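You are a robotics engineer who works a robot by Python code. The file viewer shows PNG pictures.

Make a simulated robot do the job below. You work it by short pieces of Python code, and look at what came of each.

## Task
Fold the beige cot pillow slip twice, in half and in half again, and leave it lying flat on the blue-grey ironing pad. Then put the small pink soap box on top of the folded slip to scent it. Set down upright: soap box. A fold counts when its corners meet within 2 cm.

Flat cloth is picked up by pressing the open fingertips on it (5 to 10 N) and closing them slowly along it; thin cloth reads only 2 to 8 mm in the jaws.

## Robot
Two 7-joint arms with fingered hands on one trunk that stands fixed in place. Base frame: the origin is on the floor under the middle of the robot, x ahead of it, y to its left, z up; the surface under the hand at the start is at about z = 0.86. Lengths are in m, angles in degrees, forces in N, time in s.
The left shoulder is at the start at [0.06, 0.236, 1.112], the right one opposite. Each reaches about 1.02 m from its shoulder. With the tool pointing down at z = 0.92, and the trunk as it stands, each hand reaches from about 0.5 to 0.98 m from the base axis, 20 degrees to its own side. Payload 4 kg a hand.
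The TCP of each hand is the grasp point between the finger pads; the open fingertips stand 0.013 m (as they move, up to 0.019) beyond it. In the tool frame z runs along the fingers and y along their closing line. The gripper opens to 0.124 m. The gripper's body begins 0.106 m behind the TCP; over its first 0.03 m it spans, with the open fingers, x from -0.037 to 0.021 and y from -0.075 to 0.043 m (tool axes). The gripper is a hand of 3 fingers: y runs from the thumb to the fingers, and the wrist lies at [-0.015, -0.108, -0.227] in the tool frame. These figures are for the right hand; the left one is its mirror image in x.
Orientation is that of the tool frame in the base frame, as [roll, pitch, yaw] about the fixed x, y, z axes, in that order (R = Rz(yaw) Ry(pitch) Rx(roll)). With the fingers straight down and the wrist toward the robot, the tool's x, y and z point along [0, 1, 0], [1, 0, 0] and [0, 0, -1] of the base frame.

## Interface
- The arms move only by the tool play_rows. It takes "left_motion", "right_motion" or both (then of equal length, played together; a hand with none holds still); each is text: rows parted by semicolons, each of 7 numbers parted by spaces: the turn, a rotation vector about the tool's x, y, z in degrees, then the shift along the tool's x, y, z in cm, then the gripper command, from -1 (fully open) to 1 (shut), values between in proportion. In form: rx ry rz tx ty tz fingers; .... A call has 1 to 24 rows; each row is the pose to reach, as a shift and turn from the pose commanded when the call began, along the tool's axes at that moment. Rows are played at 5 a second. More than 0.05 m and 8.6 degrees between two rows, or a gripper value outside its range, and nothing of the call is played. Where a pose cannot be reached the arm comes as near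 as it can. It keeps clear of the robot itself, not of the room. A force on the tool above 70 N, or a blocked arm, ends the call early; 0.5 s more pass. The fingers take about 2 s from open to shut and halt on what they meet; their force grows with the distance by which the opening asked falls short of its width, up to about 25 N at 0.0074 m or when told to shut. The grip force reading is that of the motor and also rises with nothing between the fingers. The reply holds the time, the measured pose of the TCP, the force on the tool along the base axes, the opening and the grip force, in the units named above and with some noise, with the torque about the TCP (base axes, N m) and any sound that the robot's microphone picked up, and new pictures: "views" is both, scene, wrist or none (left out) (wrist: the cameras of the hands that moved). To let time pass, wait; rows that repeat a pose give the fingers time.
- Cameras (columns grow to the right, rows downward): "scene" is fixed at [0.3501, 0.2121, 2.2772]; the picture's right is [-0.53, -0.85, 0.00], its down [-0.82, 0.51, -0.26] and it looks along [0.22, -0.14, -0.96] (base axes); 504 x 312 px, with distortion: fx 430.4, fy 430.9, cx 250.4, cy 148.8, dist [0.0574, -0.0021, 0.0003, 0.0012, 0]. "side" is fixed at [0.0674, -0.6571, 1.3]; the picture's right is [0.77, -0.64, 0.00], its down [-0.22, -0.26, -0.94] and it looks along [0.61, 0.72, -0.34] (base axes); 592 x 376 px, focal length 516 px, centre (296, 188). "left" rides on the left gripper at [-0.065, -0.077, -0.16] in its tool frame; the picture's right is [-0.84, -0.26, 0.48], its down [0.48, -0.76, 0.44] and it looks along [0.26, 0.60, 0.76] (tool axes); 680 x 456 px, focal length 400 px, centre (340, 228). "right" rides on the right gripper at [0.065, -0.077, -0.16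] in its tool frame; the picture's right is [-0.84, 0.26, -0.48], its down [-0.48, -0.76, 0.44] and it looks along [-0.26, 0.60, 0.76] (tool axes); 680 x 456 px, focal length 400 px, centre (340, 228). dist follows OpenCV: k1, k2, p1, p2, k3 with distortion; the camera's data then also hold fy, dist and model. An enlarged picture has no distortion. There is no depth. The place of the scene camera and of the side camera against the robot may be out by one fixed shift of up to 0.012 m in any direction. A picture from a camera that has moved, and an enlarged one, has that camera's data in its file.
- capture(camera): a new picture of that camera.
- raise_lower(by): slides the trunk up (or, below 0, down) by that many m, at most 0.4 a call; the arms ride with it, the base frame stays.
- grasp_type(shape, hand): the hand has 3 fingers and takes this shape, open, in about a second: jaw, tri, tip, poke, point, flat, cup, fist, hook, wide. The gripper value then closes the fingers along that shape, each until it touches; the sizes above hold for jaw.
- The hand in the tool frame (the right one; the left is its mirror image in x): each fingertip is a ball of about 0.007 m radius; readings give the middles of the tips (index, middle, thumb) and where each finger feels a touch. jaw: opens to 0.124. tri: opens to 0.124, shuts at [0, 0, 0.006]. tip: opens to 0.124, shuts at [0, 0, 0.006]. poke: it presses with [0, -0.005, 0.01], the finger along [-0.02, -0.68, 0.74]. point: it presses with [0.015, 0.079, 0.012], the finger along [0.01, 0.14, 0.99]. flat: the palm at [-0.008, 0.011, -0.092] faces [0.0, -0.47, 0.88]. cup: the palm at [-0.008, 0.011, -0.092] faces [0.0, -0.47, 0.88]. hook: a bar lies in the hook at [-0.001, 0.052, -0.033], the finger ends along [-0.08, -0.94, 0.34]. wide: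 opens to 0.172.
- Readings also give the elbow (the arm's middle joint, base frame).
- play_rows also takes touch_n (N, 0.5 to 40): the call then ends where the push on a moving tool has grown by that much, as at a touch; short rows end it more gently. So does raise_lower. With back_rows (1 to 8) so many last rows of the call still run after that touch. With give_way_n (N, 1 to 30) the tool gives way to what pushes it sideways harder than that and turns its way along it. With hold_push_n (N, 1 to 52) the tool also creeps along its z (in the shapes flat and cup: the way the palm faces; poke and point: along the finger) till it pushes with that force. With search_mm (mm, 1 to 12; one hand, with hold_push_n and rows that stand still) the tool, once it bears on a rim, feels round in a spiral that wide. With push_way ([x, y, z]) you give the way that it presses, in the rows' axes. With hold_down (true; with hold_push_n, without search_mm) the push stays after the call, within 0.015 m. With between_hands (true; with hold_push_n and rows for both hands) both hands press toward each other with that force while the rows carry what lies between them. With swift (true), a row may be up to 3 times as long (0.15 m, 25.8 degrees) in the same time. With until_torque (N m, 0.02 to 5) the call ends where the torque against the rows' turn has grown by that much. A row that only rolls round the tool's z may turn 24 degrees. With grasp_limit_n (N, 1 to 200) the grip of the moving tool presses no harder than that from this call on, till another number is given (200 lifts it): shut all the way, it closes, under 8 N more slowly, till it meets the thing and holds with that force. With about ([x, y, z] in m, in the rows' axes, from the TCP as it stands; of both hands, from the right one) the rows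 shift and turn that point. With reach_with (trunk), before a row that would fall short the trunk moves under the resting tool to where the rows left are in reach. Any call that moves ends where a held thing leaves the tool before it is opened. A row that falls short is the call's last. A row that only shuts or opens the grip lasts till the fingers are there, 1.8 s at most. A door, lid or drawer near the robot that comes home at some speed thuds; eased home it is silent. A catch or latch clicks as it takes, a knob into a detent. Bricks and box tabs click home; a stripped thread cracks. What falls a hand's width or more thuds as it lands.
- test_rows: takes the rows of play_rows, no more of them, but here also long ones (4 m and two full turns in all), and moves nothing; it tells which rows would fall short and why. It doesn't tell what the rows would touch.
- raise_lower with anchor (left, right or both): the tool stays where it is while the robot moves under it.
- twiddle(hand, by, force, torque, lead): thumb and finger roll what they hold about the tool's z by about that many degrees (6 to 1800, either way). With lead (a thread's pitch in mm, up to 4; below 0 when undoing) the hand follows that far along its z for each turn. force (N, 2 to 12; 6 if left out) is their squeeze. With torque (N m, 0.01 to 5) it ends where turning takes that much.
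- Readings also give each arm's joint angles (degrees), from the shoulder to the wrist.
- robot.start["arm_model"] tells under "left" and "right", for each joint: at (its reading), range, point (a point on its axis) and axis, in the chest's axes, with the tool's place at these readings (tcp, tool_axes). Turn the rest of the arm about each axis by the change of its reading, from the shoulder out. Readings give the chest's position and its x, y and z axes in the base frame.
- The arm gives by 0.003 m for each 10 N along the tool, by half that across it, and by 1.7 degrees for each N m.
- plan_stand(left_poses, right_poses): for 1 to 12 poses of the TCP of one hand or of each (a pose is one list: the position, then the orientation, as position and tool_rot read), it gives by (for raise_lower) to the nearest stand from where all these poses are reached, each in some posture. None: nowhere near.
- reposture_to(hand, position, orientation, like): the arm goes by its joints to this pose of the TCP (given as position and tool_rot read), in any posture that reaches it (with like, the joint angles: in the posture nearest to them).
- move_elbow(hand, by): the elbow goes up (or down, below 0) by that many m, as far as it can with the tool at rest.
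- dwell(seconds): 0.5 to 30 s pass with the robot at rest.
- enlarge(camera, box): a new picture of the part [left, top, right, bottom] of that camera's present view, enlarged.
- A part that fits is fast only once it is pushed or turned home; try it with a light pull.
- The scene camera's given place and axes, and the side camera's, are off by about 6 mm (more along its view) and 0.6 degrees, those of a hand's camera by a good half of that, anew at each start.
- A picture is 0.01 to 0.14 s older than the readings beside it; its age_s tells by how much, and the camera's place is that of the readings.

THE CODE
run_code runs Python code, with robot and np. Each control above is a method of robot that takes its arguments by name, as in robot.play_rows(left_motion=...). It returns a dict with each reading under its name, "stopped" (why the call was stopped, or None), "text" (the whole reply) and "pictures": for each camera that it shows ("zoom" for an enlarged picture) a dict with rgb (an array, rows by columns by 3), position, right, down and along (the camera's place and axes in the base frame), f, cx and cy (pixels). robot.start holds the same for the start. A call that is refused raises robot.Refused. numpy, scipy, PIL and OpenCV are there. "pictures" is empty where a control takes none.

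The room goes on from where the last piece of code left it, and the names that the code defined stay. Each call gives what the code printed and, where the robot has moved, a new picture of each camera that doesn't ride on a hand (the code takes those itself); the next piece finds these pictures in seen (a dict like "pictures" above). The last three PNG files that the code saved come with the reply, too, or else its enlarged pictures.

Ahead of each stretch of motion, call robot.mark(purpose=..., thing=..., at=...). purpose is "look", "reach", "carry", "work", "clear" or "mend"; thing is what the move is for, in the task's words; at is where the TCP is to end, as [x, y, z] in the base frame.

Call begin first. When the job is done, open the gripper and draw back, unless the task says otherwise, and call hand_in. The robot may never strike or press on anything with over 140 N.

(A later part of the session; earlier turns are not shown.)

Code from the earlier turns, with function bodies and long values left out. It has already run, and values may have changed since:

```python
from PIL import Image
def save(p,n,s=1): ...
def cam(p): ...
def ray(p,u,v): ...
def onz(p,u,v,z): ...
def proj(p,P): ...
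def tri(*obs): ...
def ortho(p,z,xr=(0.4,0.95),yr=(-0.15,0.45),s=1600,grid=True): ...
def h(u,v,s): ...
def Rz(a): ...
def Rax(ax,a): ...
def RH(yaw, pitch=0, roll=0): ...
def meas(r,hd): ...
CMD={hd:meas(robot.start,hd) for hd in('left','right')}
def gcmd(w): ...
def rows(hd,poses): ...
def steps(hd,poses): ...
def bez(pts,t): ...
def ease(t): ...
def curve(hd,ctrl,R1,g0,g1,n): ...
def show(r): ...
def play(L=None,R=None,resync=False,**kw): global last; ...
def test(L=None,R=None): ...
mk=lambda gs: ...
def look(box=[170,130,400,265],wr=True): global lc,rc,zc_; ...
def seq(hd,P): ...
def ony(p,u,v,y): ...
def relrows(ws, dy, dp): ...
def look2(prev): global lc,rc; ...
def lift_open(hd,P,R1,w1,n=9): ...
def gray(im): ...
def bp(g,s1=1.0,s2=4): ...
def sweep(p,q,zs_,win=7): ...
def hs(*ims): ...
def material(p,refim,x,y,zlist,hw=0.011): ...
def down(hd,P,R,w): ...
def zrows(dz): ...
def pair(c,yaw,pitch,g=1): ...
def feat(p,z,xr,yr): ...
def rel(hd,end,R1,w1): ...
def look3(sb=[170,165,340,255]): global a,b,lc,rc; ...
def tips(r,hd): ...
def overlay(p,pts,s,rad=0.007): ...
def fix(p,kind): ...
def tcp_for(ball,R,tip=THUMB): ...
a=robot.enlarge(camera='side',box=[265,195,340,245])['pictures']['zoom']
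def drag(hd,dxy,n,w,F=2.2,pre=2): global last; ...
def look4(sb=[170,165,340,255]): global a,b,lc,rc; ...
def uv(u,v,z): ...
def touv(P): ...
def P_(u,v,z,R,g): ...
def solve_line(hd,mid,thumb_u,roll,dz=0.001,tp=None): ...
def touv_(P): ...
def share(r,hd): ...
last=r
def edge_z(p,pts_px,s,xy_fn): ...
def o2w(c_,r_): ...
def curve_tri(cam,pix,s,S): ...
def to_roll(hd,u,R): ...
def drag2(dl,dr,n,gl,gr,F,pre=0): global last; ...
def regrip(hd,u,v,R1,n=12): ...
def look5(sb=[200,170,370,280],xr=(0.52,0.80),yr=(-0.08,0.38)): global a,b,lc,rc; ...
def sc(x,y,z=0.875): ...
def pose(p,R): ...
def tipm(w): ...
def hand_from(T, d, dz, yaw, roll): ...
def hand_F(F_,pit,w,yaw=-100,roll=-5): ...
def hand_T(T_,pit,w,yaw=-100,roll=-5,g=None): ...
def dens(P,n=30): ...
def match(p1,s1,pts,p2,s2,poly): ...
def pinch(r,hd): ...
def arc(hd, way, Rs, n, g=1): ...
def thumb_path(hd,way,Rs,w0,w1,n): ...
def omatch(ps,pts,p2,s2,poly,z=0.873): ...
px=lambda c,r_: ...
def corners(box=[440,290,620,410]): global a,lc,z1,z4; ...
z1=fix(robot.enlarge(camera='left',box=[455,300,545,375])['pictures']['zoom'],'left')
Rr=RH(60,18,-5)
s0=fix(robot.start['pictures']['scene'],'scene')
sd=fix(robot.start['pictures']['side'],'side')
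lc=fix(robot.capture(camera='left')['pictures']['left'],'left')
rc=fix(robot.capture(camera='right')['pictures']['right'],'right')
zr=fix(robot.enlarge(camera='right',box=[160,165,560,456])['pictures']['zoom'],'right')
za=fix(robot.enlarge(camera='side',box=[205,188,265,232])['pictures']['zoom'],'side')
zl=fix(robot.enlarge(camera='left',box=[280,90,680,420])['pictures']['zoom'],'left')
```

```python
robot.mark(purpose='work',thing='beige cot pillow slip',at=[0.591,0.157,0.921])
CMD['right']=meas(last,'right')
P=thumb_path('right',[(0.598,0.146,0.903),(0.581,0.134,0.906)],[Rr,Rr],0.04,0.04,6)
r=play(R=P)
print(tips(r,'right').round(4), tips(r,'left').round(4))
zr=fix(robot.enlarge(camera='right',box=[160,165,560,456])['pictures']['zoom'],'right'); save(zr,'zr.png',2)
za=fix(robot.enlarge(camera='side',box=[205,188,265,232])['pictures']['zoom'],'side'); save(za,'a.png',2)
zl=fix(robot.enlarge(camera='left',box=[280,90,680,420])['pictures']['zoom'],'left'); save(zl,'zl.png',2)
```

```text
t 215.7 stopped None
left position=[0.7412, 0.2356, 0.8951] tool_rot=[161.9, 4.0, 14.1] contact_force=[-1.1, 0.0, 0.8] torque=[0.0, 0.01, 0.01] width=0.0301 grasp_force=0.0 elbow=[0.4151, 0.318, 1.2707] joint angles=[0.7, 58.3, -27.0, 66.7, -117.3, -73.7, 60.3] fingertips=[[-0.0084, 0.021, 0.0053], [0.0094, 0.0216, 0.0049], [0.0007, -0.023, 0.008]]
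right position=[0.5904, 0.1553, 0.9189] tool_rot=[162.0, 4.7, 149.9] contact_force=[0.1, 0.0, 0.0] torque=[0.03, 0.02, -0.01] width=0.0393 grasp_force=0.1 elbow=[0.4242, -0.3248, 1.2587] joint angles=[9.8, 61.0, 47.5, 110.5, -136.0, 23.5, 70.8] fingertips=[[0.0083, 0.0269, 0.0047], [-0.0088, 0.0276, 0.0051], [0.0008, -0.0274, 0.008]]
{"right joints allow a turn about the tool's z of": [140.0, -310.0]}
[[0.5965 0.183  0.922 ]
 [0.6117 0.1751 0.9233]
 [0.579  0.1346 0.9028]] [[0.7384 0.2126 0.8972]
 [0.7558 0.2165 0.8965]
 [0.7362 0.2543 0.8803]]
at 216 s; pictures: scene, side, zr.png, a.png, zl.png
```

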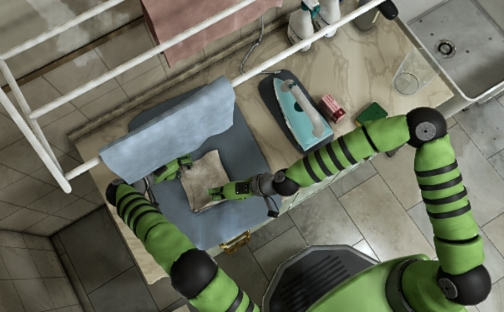

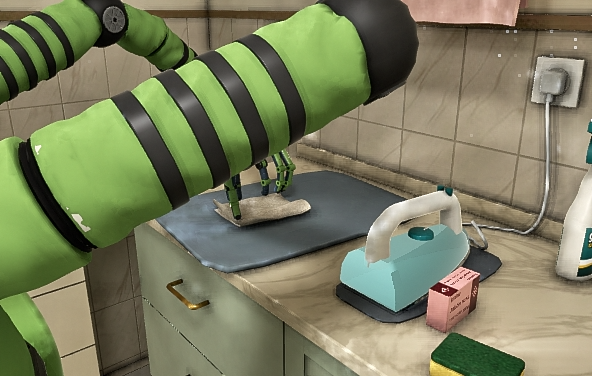

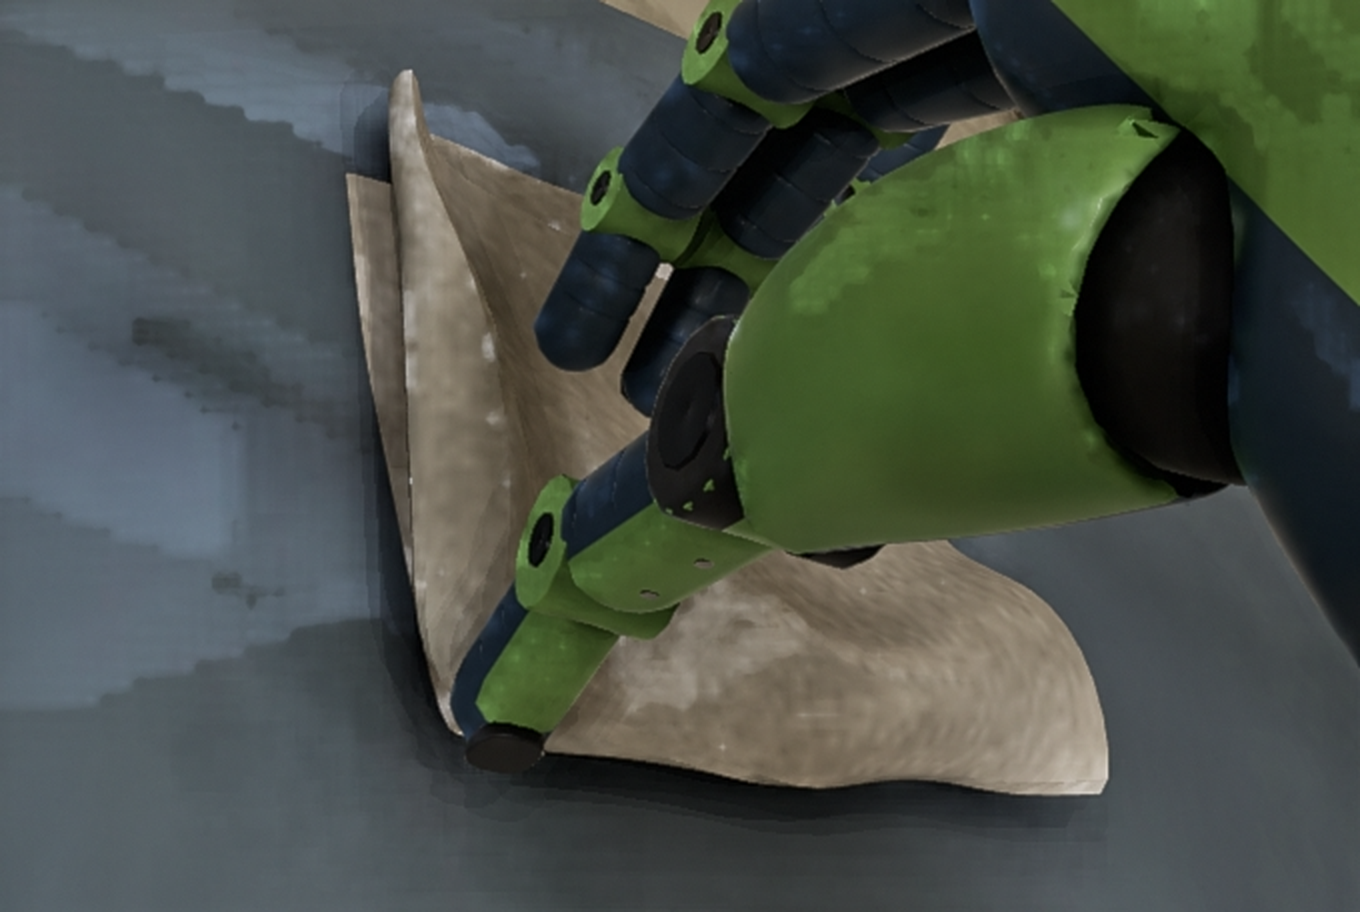

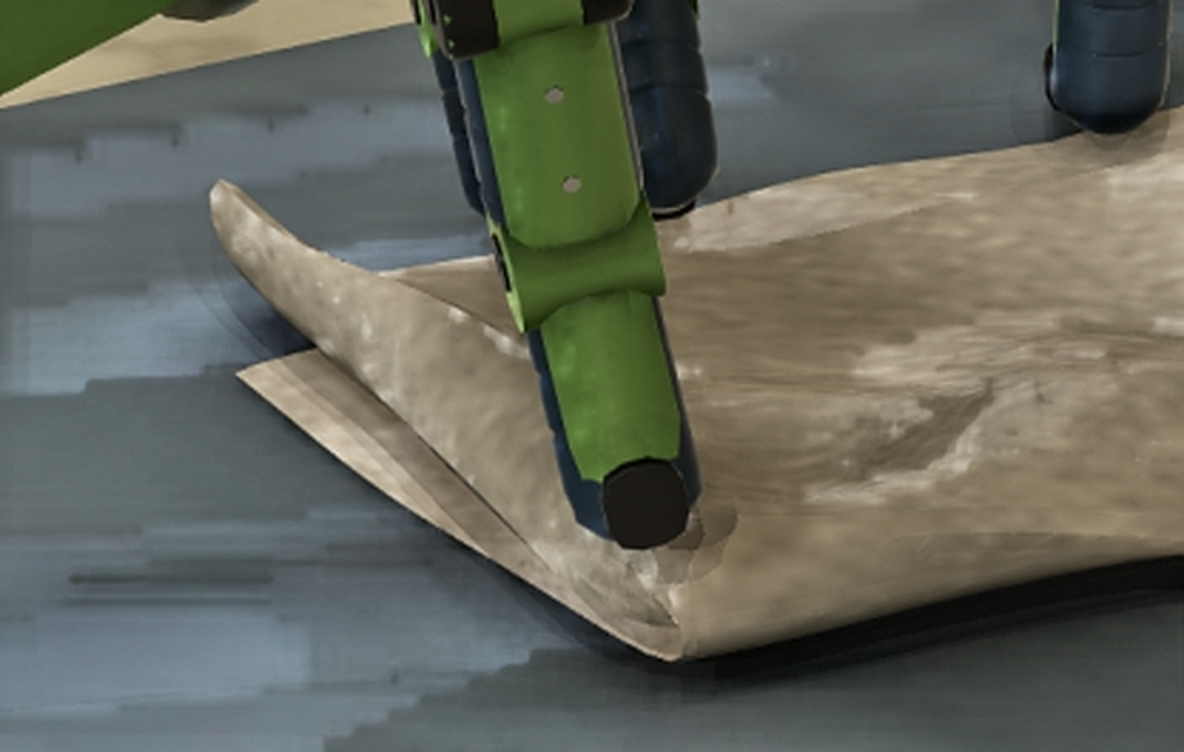

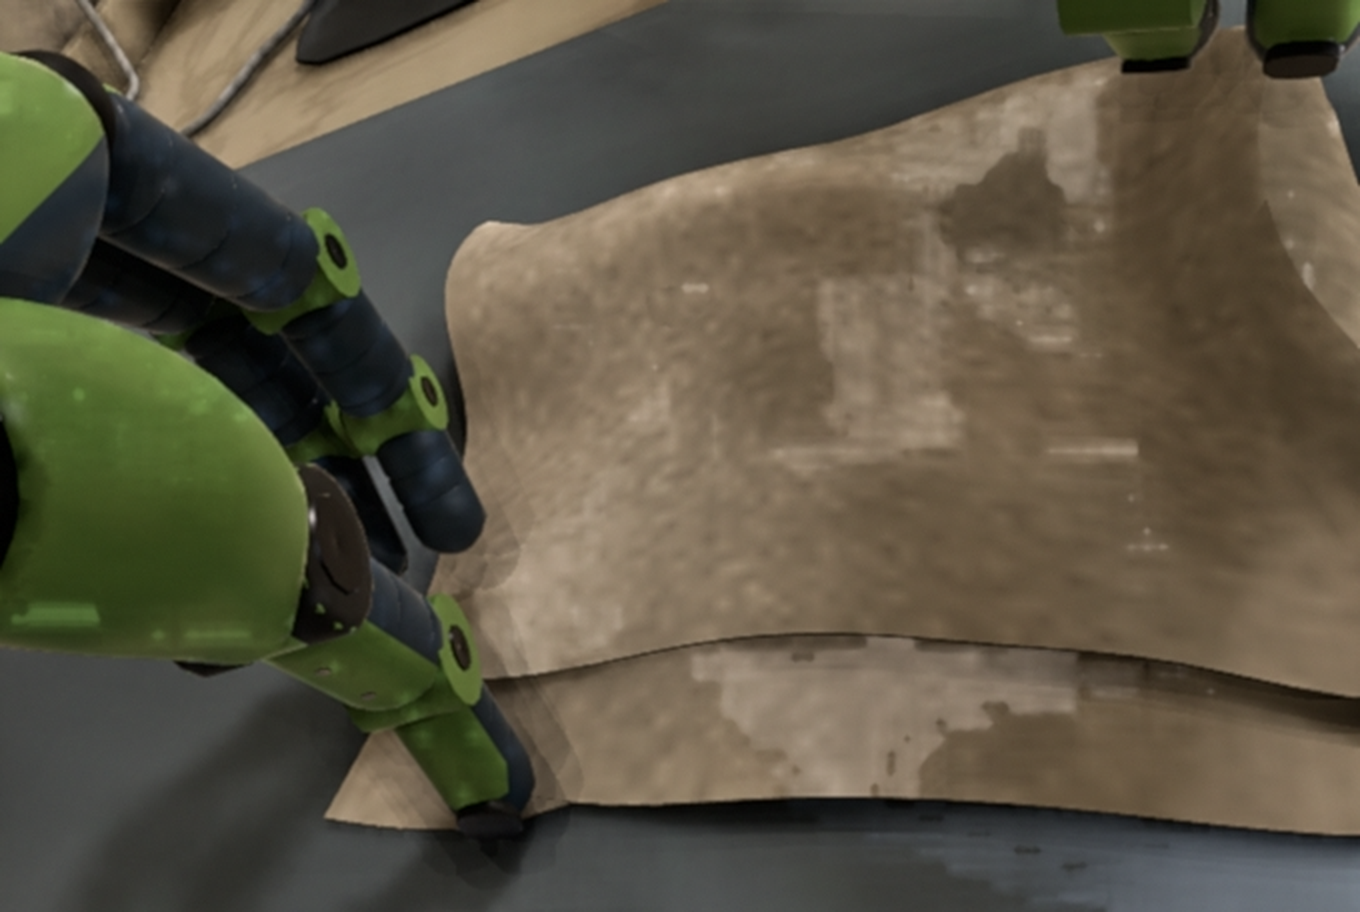

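```python
corners([200,250,560,456])
print(tri((zr,347/2,175/2),(za,237/2,375/2)), tri((zr,405/2,70/2),(za,220/2,180/2)), onz(za,675/2,660/2,0.875), onz(zr,462/2,735/2,0.876))
```

```text
(array([0.59558885, 0.25032627, 0.87457416]), [0.0009, 0.0009]) (array([0.60202469, 0.26411502, 0.89490822]), [0.0017, 0.0017]) [0.58878373 0.140612   0.875     ] [0.58841354 0.13522046 0.876     ]
at 216 s; pictures: z1.png, a.png, z4.png
```

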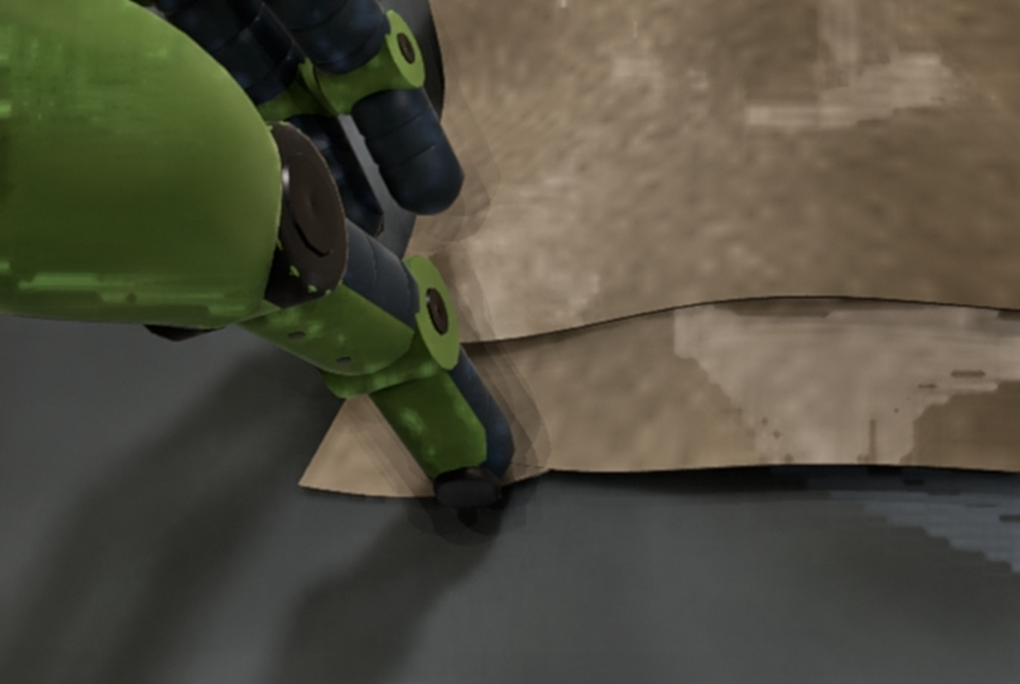

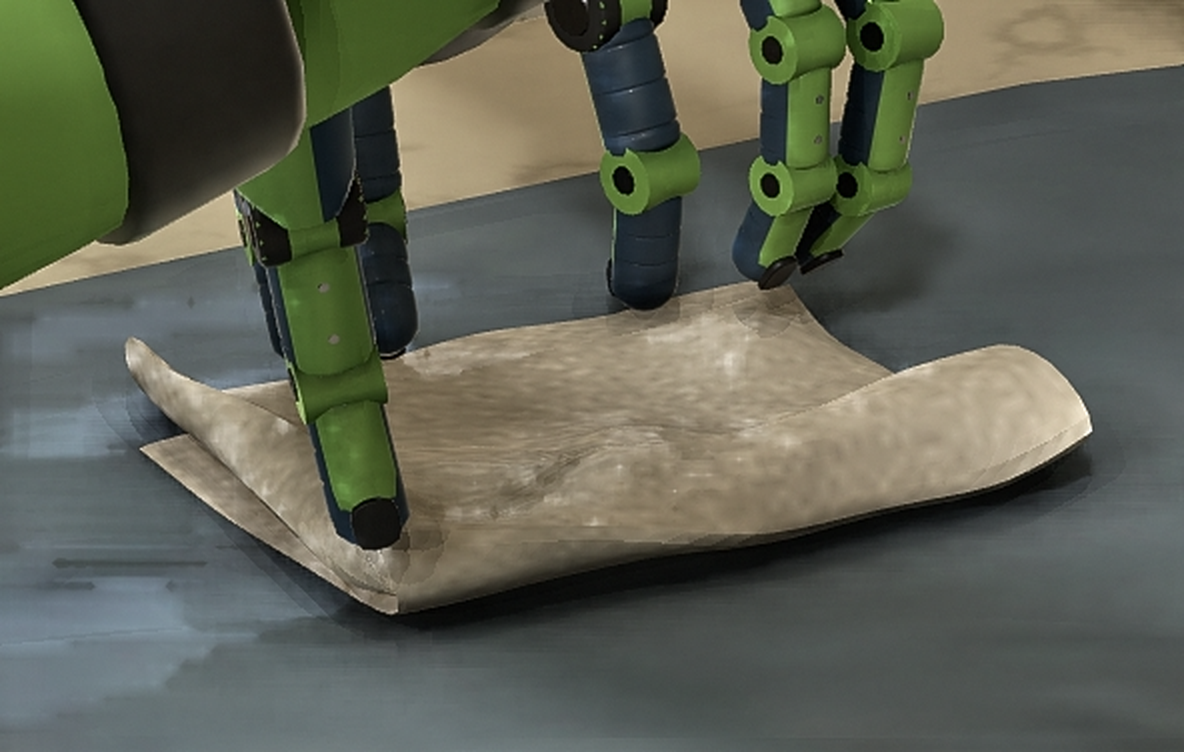

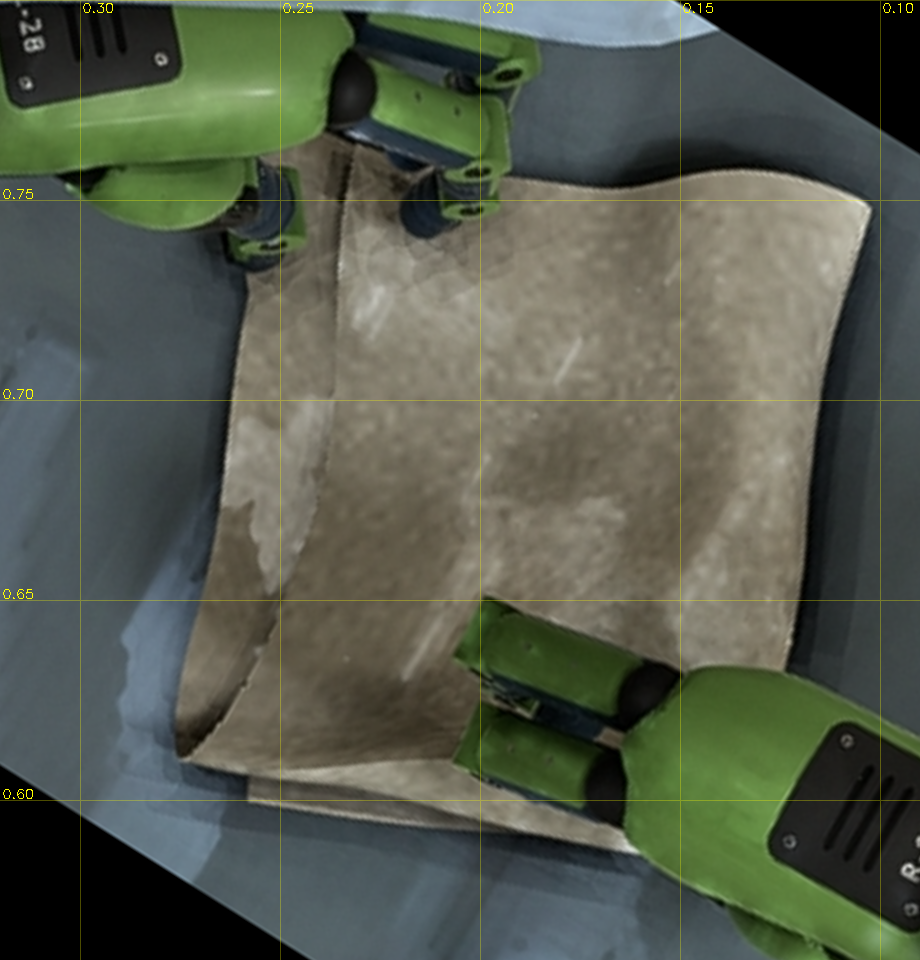

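```python
robot.mark(purpose='work',thing='beige cot pillow slip',at=[0.605,0.165,0.902])
CMD['right']=meas(last,'right')
P=thumb_path('right',[(0.586,0.1385,0.896),(0.595,0.144,0.8865)],[Rr,Rr],0.04,0.04,7)
r=play(R=P+[P[-1]]*2)
print(tips(r,'right').round(4), tips(r,'left').round(4))
corners([200,250,560,456])
```

```text
t 218.0 stopped None
left position=[0.7411, 0.2354, 0.8949] tool_rot=[161.8, 4.0, 14.1] contact_force=[-0.7, -0.8, 0.7] torque=[0.01, 0.01, 0.0] width=0.0286 grasp_force=0.1 elbow=[0.4151, 0.318, 1.2707] joint angles=[0.7, 58.3, -27.0, 66.7, -117.3, -73.7, 60.3] fingertips=[[-0.0084, 0.021, 0.0053], [0.0094, 0.0216, 0.0049], [0.0004, -0.0209, 0.0081]]
right position=[0.6073, 0.1656, 0.9044] tool_rot=[161.6, 5.0, 150.0] contact_force=[-0.9, -0.3, 1.7] torque=[-0.06, 0.02, 0.0] width=0.0393 grasp_force=0.0 elbow=[0.4287, -0.3136, 1.2377] joint angles=[8.8, 64.3, 46.6, 106.8, -137.2, 23.2, 69.6] fingertips=[[0.0083, 0.0269, 0.0047], [-0.0088, 0.0276, 0.0051], [0.0008, -0.0274, 0.008]]
{'left_mean force': [-0.31, 0.44, 0.57], 'right_mean force': [-0.68, -0.09, 1.23], "right joints allow a turn about the tool's z of": [150.0, -310.0]}
[[0.6133 0.1933 0.9077]
 [0.6285 0.1855 0.909 ]
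 [0.5961 0.145  0.8882]] [[0.7383 0.2124 0.897 ]
 [0.7557 0.2163 0.8963]
 [0.7363 0.2521 0.8807]]
at 218 s; pictures: scene, side, z1.png, a.png, z4.png
```

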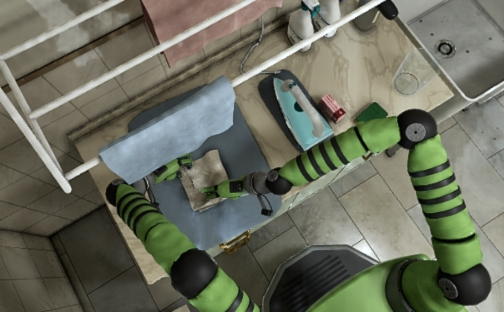

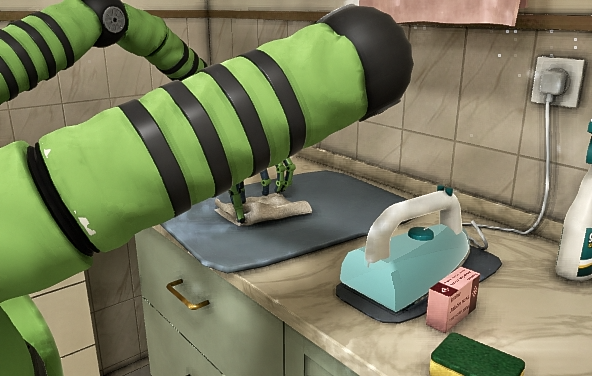

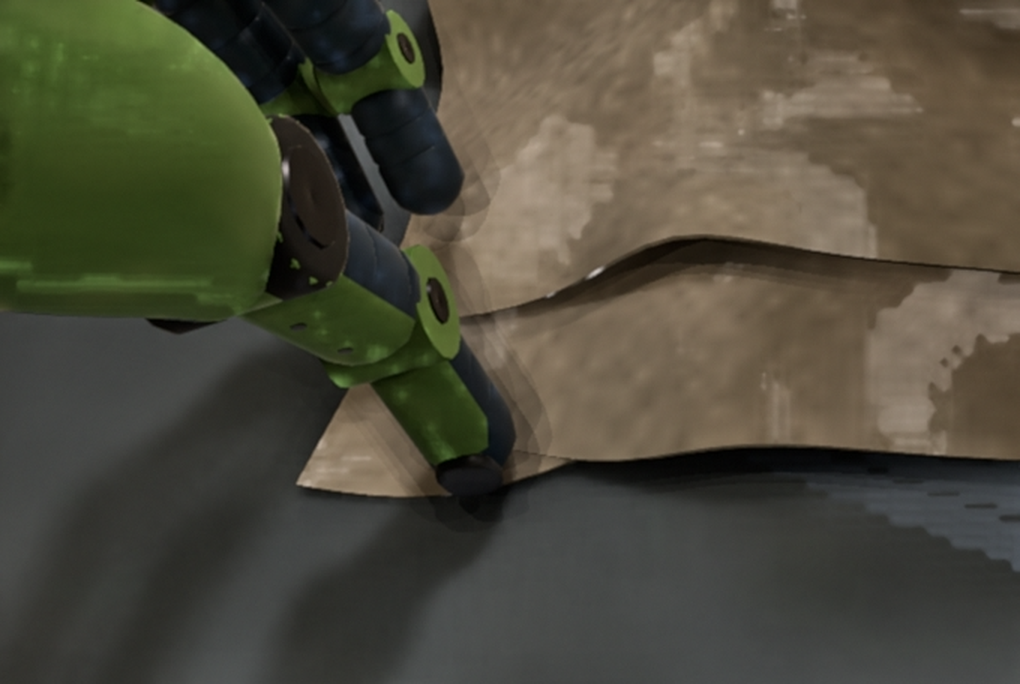

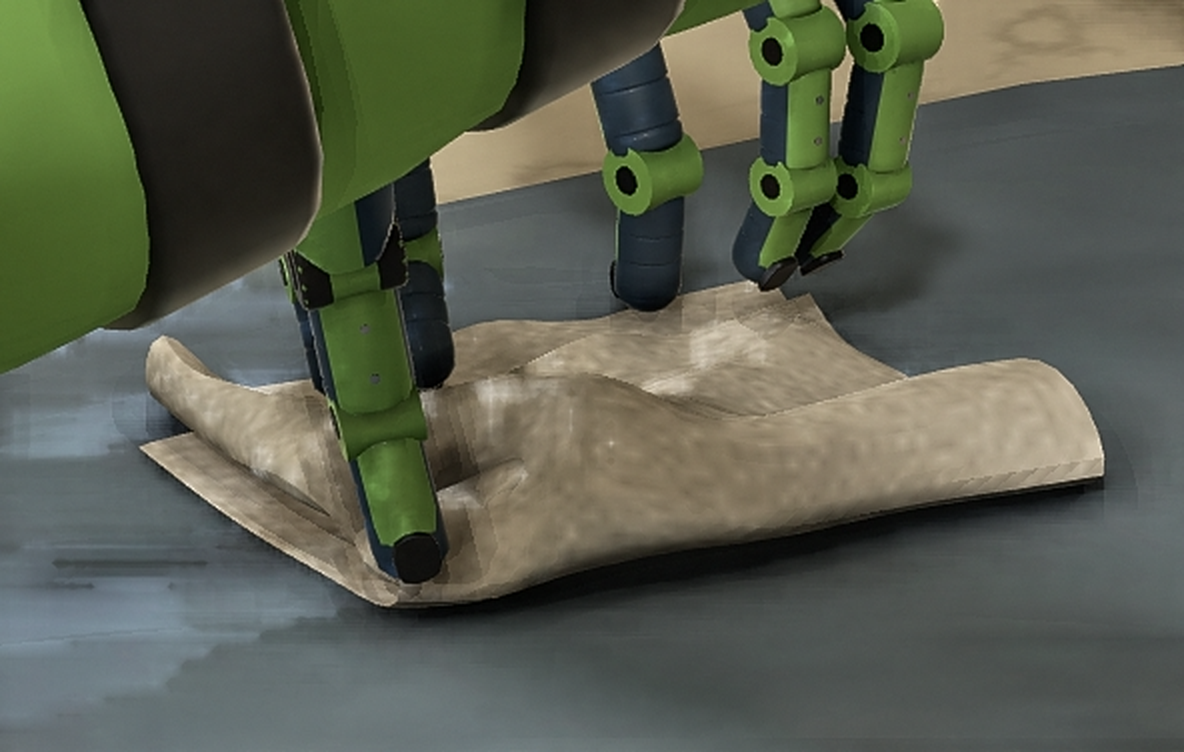

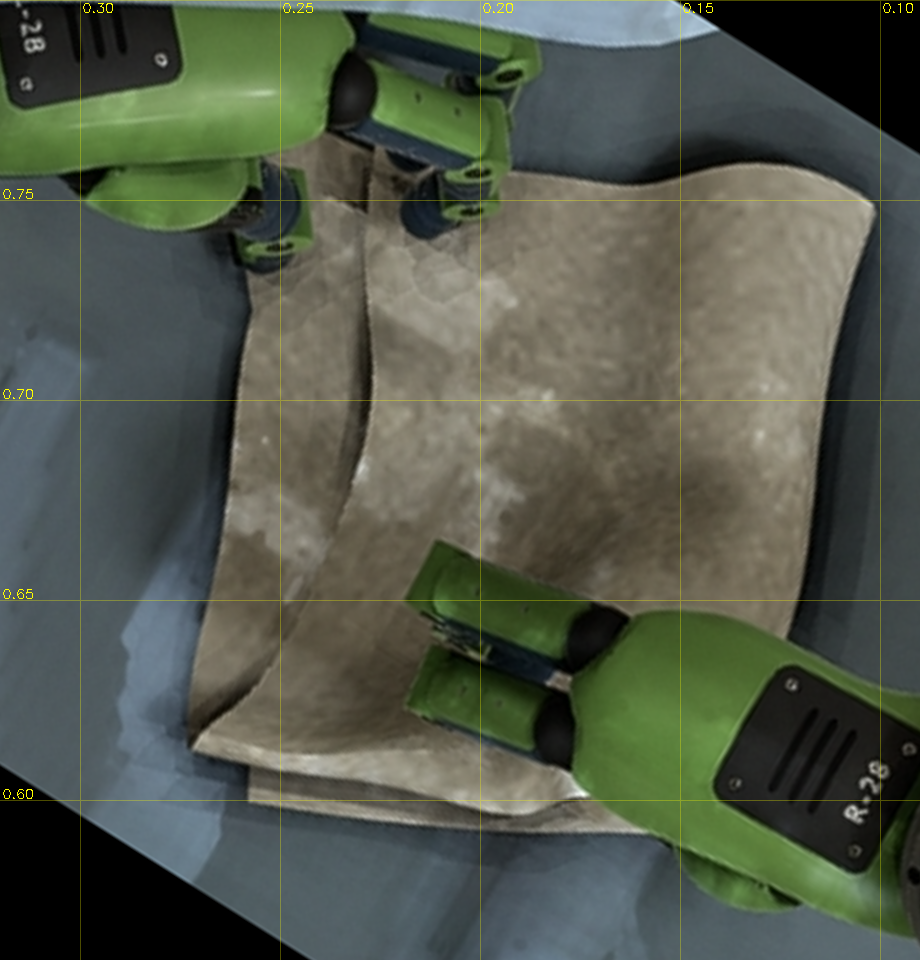

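```python
robot.mark(purpose='work',thing='beige cot pillow slip',at=[0.721,0.224,0.902])
CMD['left']=meas(last,'left')
RLp=RH(-76,18,-4)
PL=thumb_path('left',[(0.731,0.249,0.893),(0.717,0.243,0.8885)],[RLp,RLp],0.03,0.03,6)
p0,R0=CMD['right']
PR=[(p0+np.array([0.001,0.0007,-0.002])*ease(min(1,i/4)),R0,gcmd(0.04)) for i in range(1,7)]
r=play(L=PL,R=PR)
print(tips(r,'right').round(4), tips(r,'left').round(4))
corners([200,250,560,456])
```

```text
t 220.5 stopped None
left position=[0.7219, 0.2239, 0.9037] tool_rot=[161.8, 4.0, 14.1] contact_force=[0.3, 0.5, -0.3] torque=[0.01, 0.0, -0.01] width=0.03 grasp_force=0.1 elbow=[0.4049, 0.312, 1.2955] joint angles=[-1.2, 54.9, -27.1, 73.2, -117.1, -71.7, 58.1] fingertips=[[-0.0084, 0.021, 0.0053], [0.0094, 0.0216, 0.0049], [0.0001, -0.0231, 0.0075]]
right position=[0.6085, 0.1669, 0.901] tool_rot=[161.8, 4.9, 150.0] contact_force=[-0.7, 0.4, 0.0] torque=[-0.01, 0.04, 0.03] width=0.0395 grasp_force=0.0 elbow=[0.4296, -0.3106, 1.24] joint angles=[8.9, 64.6, 46.6, 106.6, -137.5, 23.2, 69.5] fingertips=[[0.0083, 0.0269, 0.0047], [-0.0088, 0.0276, 0.0051], [0.0008, -0.0274, 0.008]]
{"left joints allow a turn about the tool's z of": [80.0, -110.0], "right joints allow a turn about the tool's z of": [150.0, -310.0]}
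[[0.6146 0.1946 0.9042]
 [0.6297 0.1868 0.9055]
 [0.5972 0.1462 0.8848]] [[0.7191 0.2009 0.9058]
 [0.7365 0.2048 0.9051]
 [0.7163 0.2427 0.8894]]
at 221 s; pictures: scene, side, z1.png, a.png, z4.png
```

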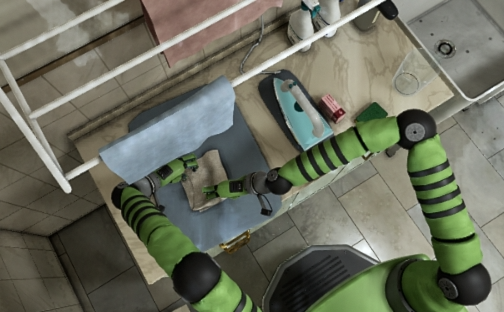

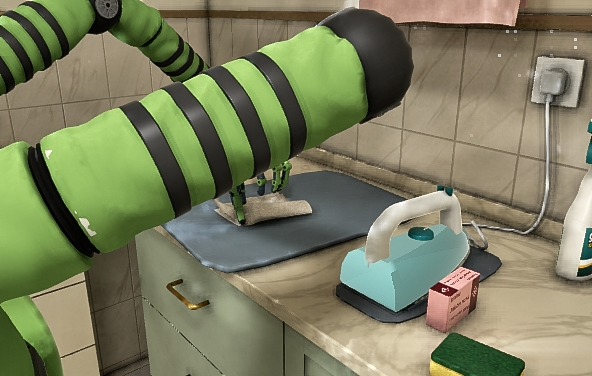

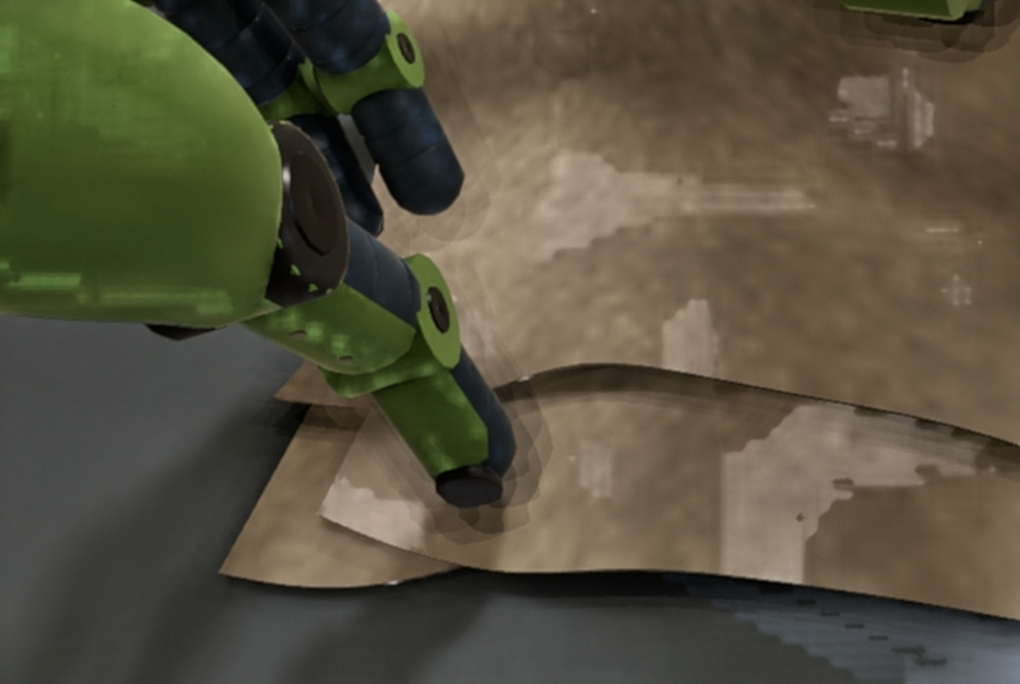

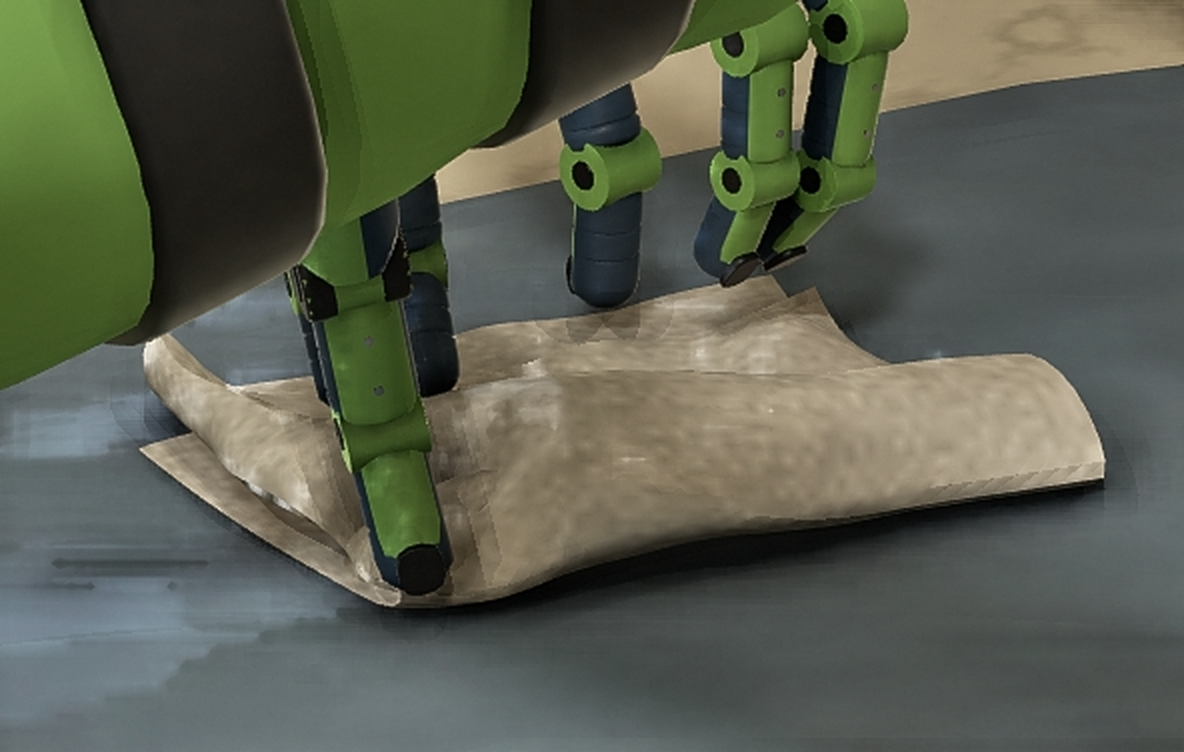

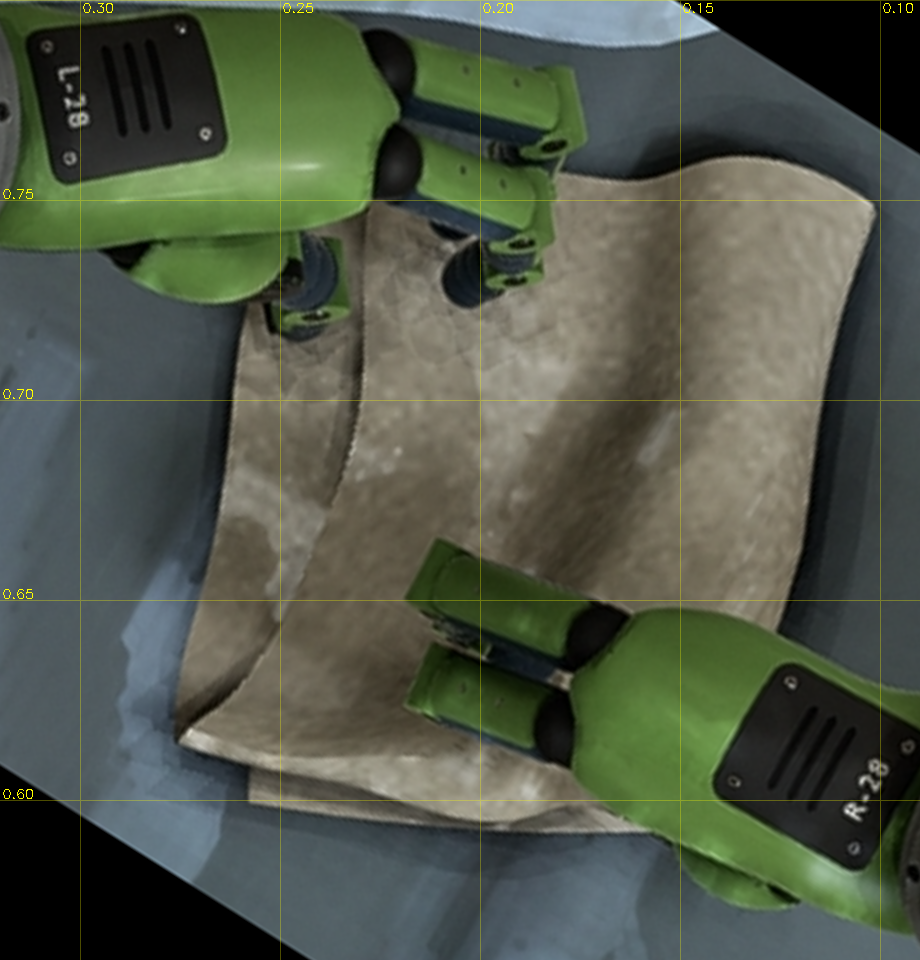

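```python
TL=onz(z1,220/1.5,574/1.5,0.875); print('TL',TL, tri((z1,220/1.5,574/1.5),(a,768/2,273/2)))
print('BR',tri((z1,275/1.5,398/1.5),(a,816/2,288/2)))
for z in (0.877,0.88,0.883): print('TR',onz(z1,319/1.5,513/1.5,z))
zr=fix(robot.enlarge(camera='right',box=[160,165,560,456])['pictures']['zoom'],'right'); save(zr,'zr.png',2)
za=fix(robot.enlarge(camera='side',box=[255,180,305,212])['pictures']['zoom'],'side'); save(za,'a.png',2)
zl=fix(robot.enlarge(camera='left',box=[280,90,680,456])['pictures']['zoom'],'left'); save(zl,'zl.png',2)
```

```text
TL [0.77128843 0.25155207 0.875     ] (array([0.77210202, 0.25109809, 0.87416788]), [0.0001, 0.0001])
BR (array([0.76327275, 0.22168765, 0.88064194]), [0.0003, 0.0003])
TR [0.75089096 0.24380536 0.877     ]
TR [0.74873669 0.24542207 0.88      ]
TR [0.74658242 0.24703877 0.883     ]
at 221 s; pictures: zr.png, a.png, zl.png
```

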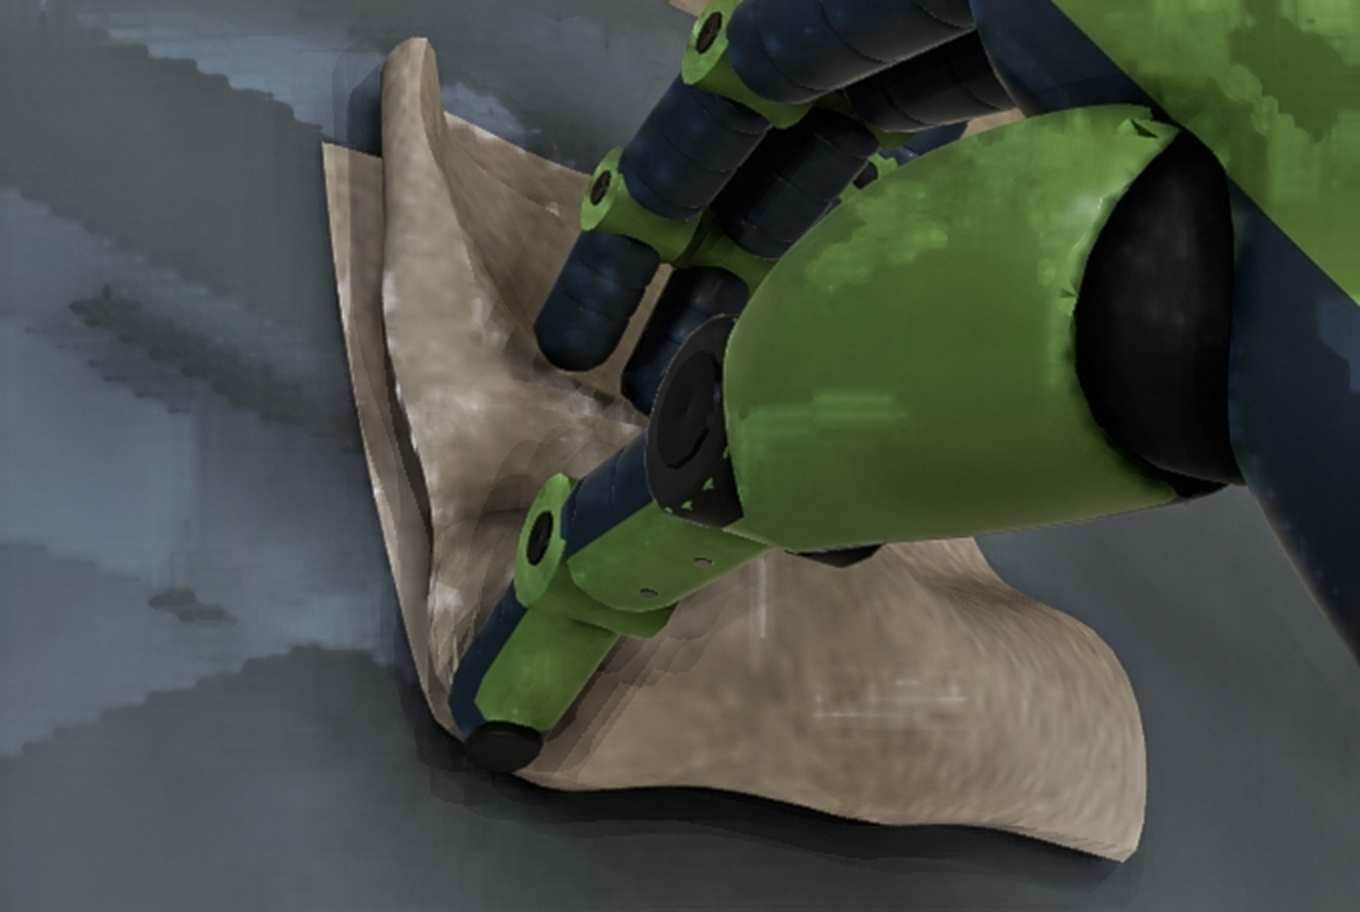

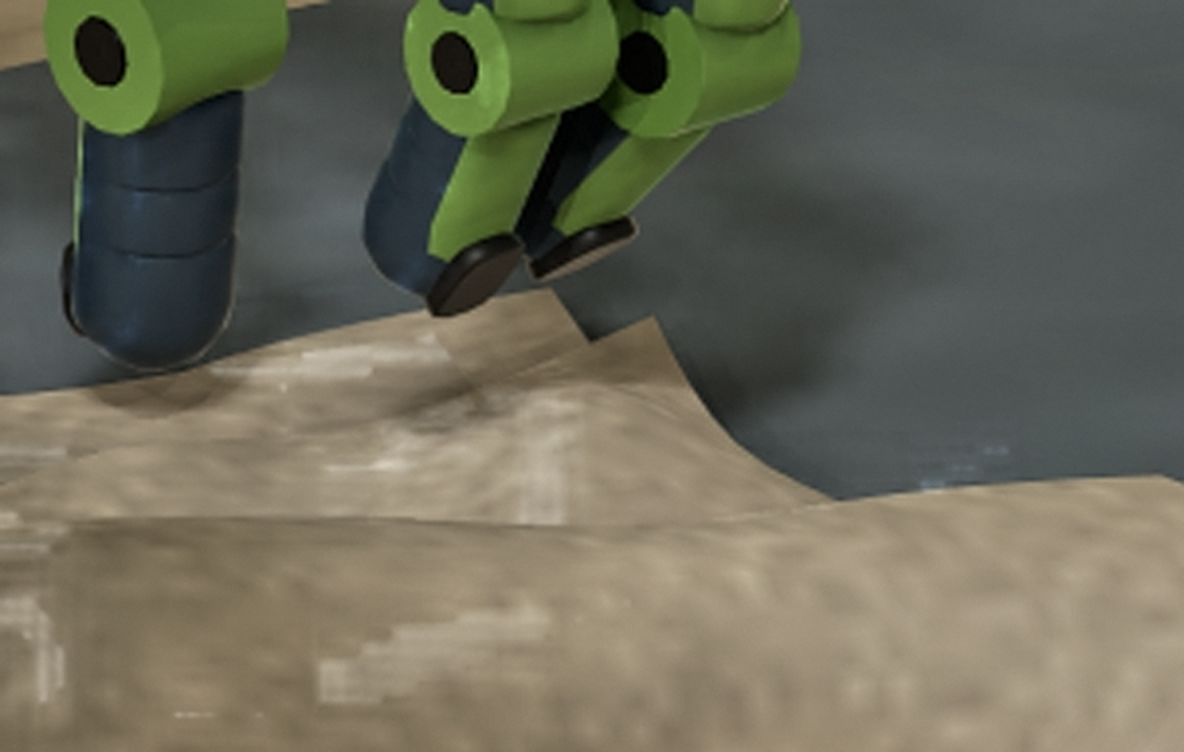

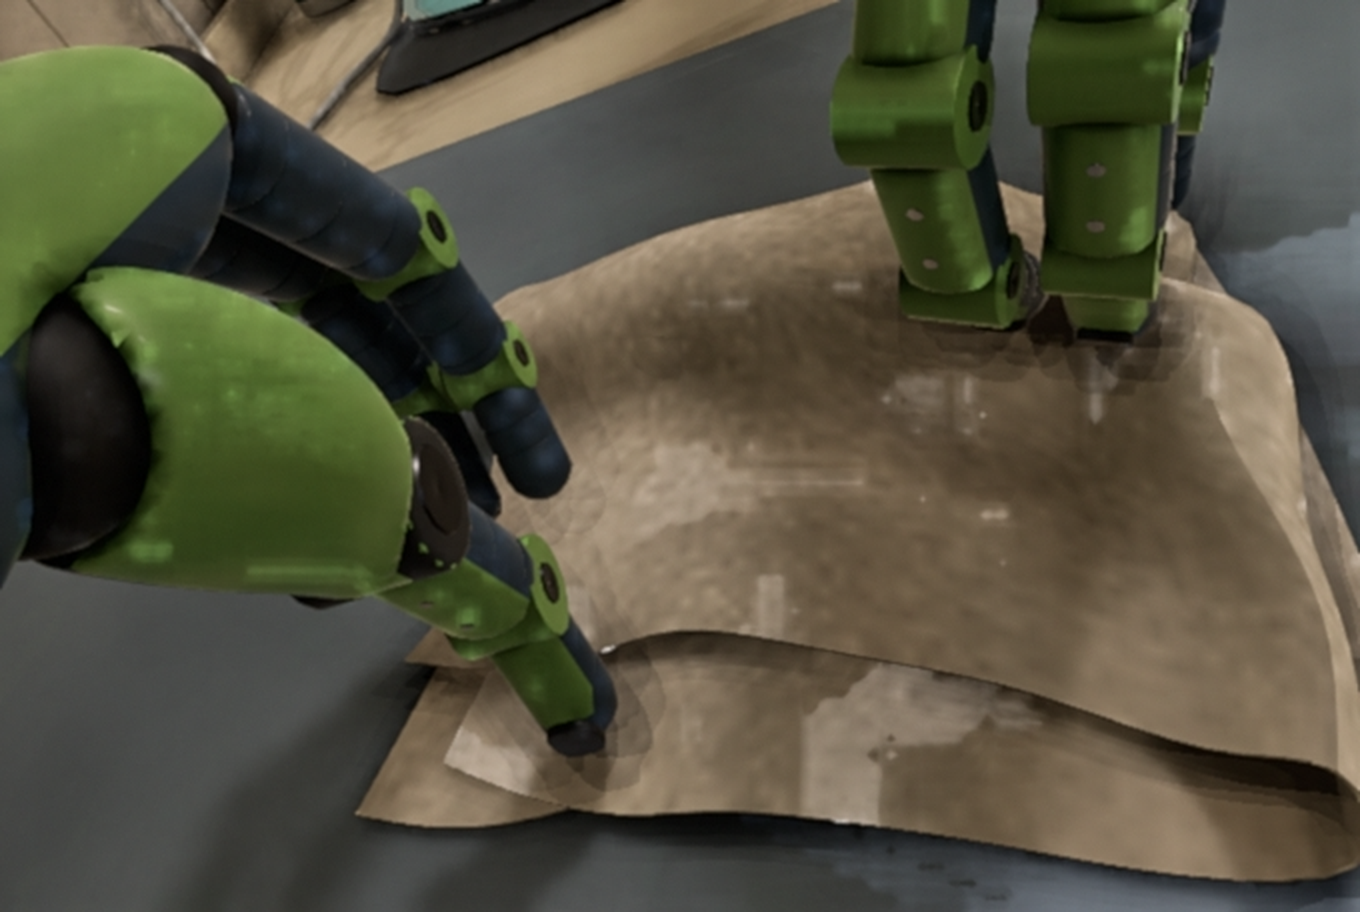

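```python
robot.mark(purpose='work',thing='beige cot pillow slip',at=[0.736,0.228,0.897])
p0,R0=CMD['right']; pl,Rl=CMD['left']
PR=[(p0+np.array([0,0,-0.0035])*ease(min(1,i/3)),R0,gcmd(0.04)) for i in range(1,5)]
PL=[(pl+np.array([0,0,-0.0045])*ease(min(1,i/3)),Rl,gcmd(0.03)) for i in range(1,5)]
r=play(L=PL,R=PR)
print(tips(r,'right').round(4), tips(r,'left').round(4))
if r['right_contact_force'][2]>1.5:
    r=drag('left',(0.014,0.004),n=7,w=0.03,F=2.0,pre=4)
corners([200,250,560,456])
```

```text
t 221.5 stopped None
left position=[0.7211, 0.224, 0.9001] tool_rot=[161.8, 3.9, 14.1] contact_force=[0.6, 1.0, 0.2] torque=[0.04, -0.04, 0.03] width=0.03 grasp_force=0.1 elbow=[0.4042, 0.3154, 1.2933] joint angles=[-1.0, 55.2, -27.1, 73.4, -116.9, -71.5, 57.6] fingertips=[[-0.0084, 0.021, 0.0053], [0.0094, 0.0216, 0.0049], [0.0001, -0.0231, 0.0075]]
right position=[0.608, 0.1666, 0.8977] tool_rot=[161.8, 5.0, 150.0] contact_force=[-0.4, 0.3, 3.3] torque=[-0.04, 0.01, -0.02] width=0.0396 grasp_force=0.0 elbow=[0.4306, -0.3127, 1.2364] joint angles=[9.1, 65.0, 46.6, 106.6, -137.9, 23.3, 69.5] fingertips=[[0.0083, 0.0269, 0.0047], [-0.0088, 0.0276, 0.0051], [0.0008, -0.0274, 0.008]]
{"left joints allow a turn about the tool's z of": [80.0, -90.0], "right joints allow a turn about the tool's z of": [150.0, -310.0]}
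[[0.6141 0.1943 0.9009]
 [0.6292 0.1865 0.9022]
 [0.5968 0.1459 0.8815]] [[0.7183 0.201  0.9022]
 [0.7357 0.2049 0.9015]
 [0.7155 0.2428 0.8858]]
t 224.2 stopped None
left position=[0.7336, 0.2274, 0.8954] tool_rot=[161.9, 4.0, 14.3] contact_force=[-1.4, 0.2, 3.3] torque=[0.05, 0.02, 0.03] width=0.0305 grasp_force=0.0 elbow=[0.4117, 0.3136, 1.281] joint angles=[-0.2, 57.4, -27.1, 69.0, -117.0, -72.7, 59.5] fingertips=[[-0.0084, 0.021, 0.0053], [0.0094, 0.0216, 0.0049], [0.0001, -0.0231, 0.0075]]
right position=[0.6082, 0.1665, 0.8973] tool_rot=[161.6, 5.1, 150.1] contact_force=[0.4, 0.1, 2.0] torque=[-0.03, 0.06, -0.03] width=0.0391 grasp_force=0.0 elbow=[0.432, -0.3135, 1.235] joint angles=[9.1, 65.1, 46.6, 106.5, -137.9, 23.4, 69.5] fingertips=[[0.0083, 0.0269, 0.0047], [-0.0088, 0.0276, 0.0051], [0.0008, -0.0274, 0.008]]
{"left joints allow a turn about the tool's z of": [60.0, -110.0]}
[[0.7309 0.2044 0.8975]
 [0.7483 0.2084 0.8968]
 [0.7279 0.2462 0.8811]]
at 224 s; pictures: scene, side, z1.png, a.png, z4.png
```

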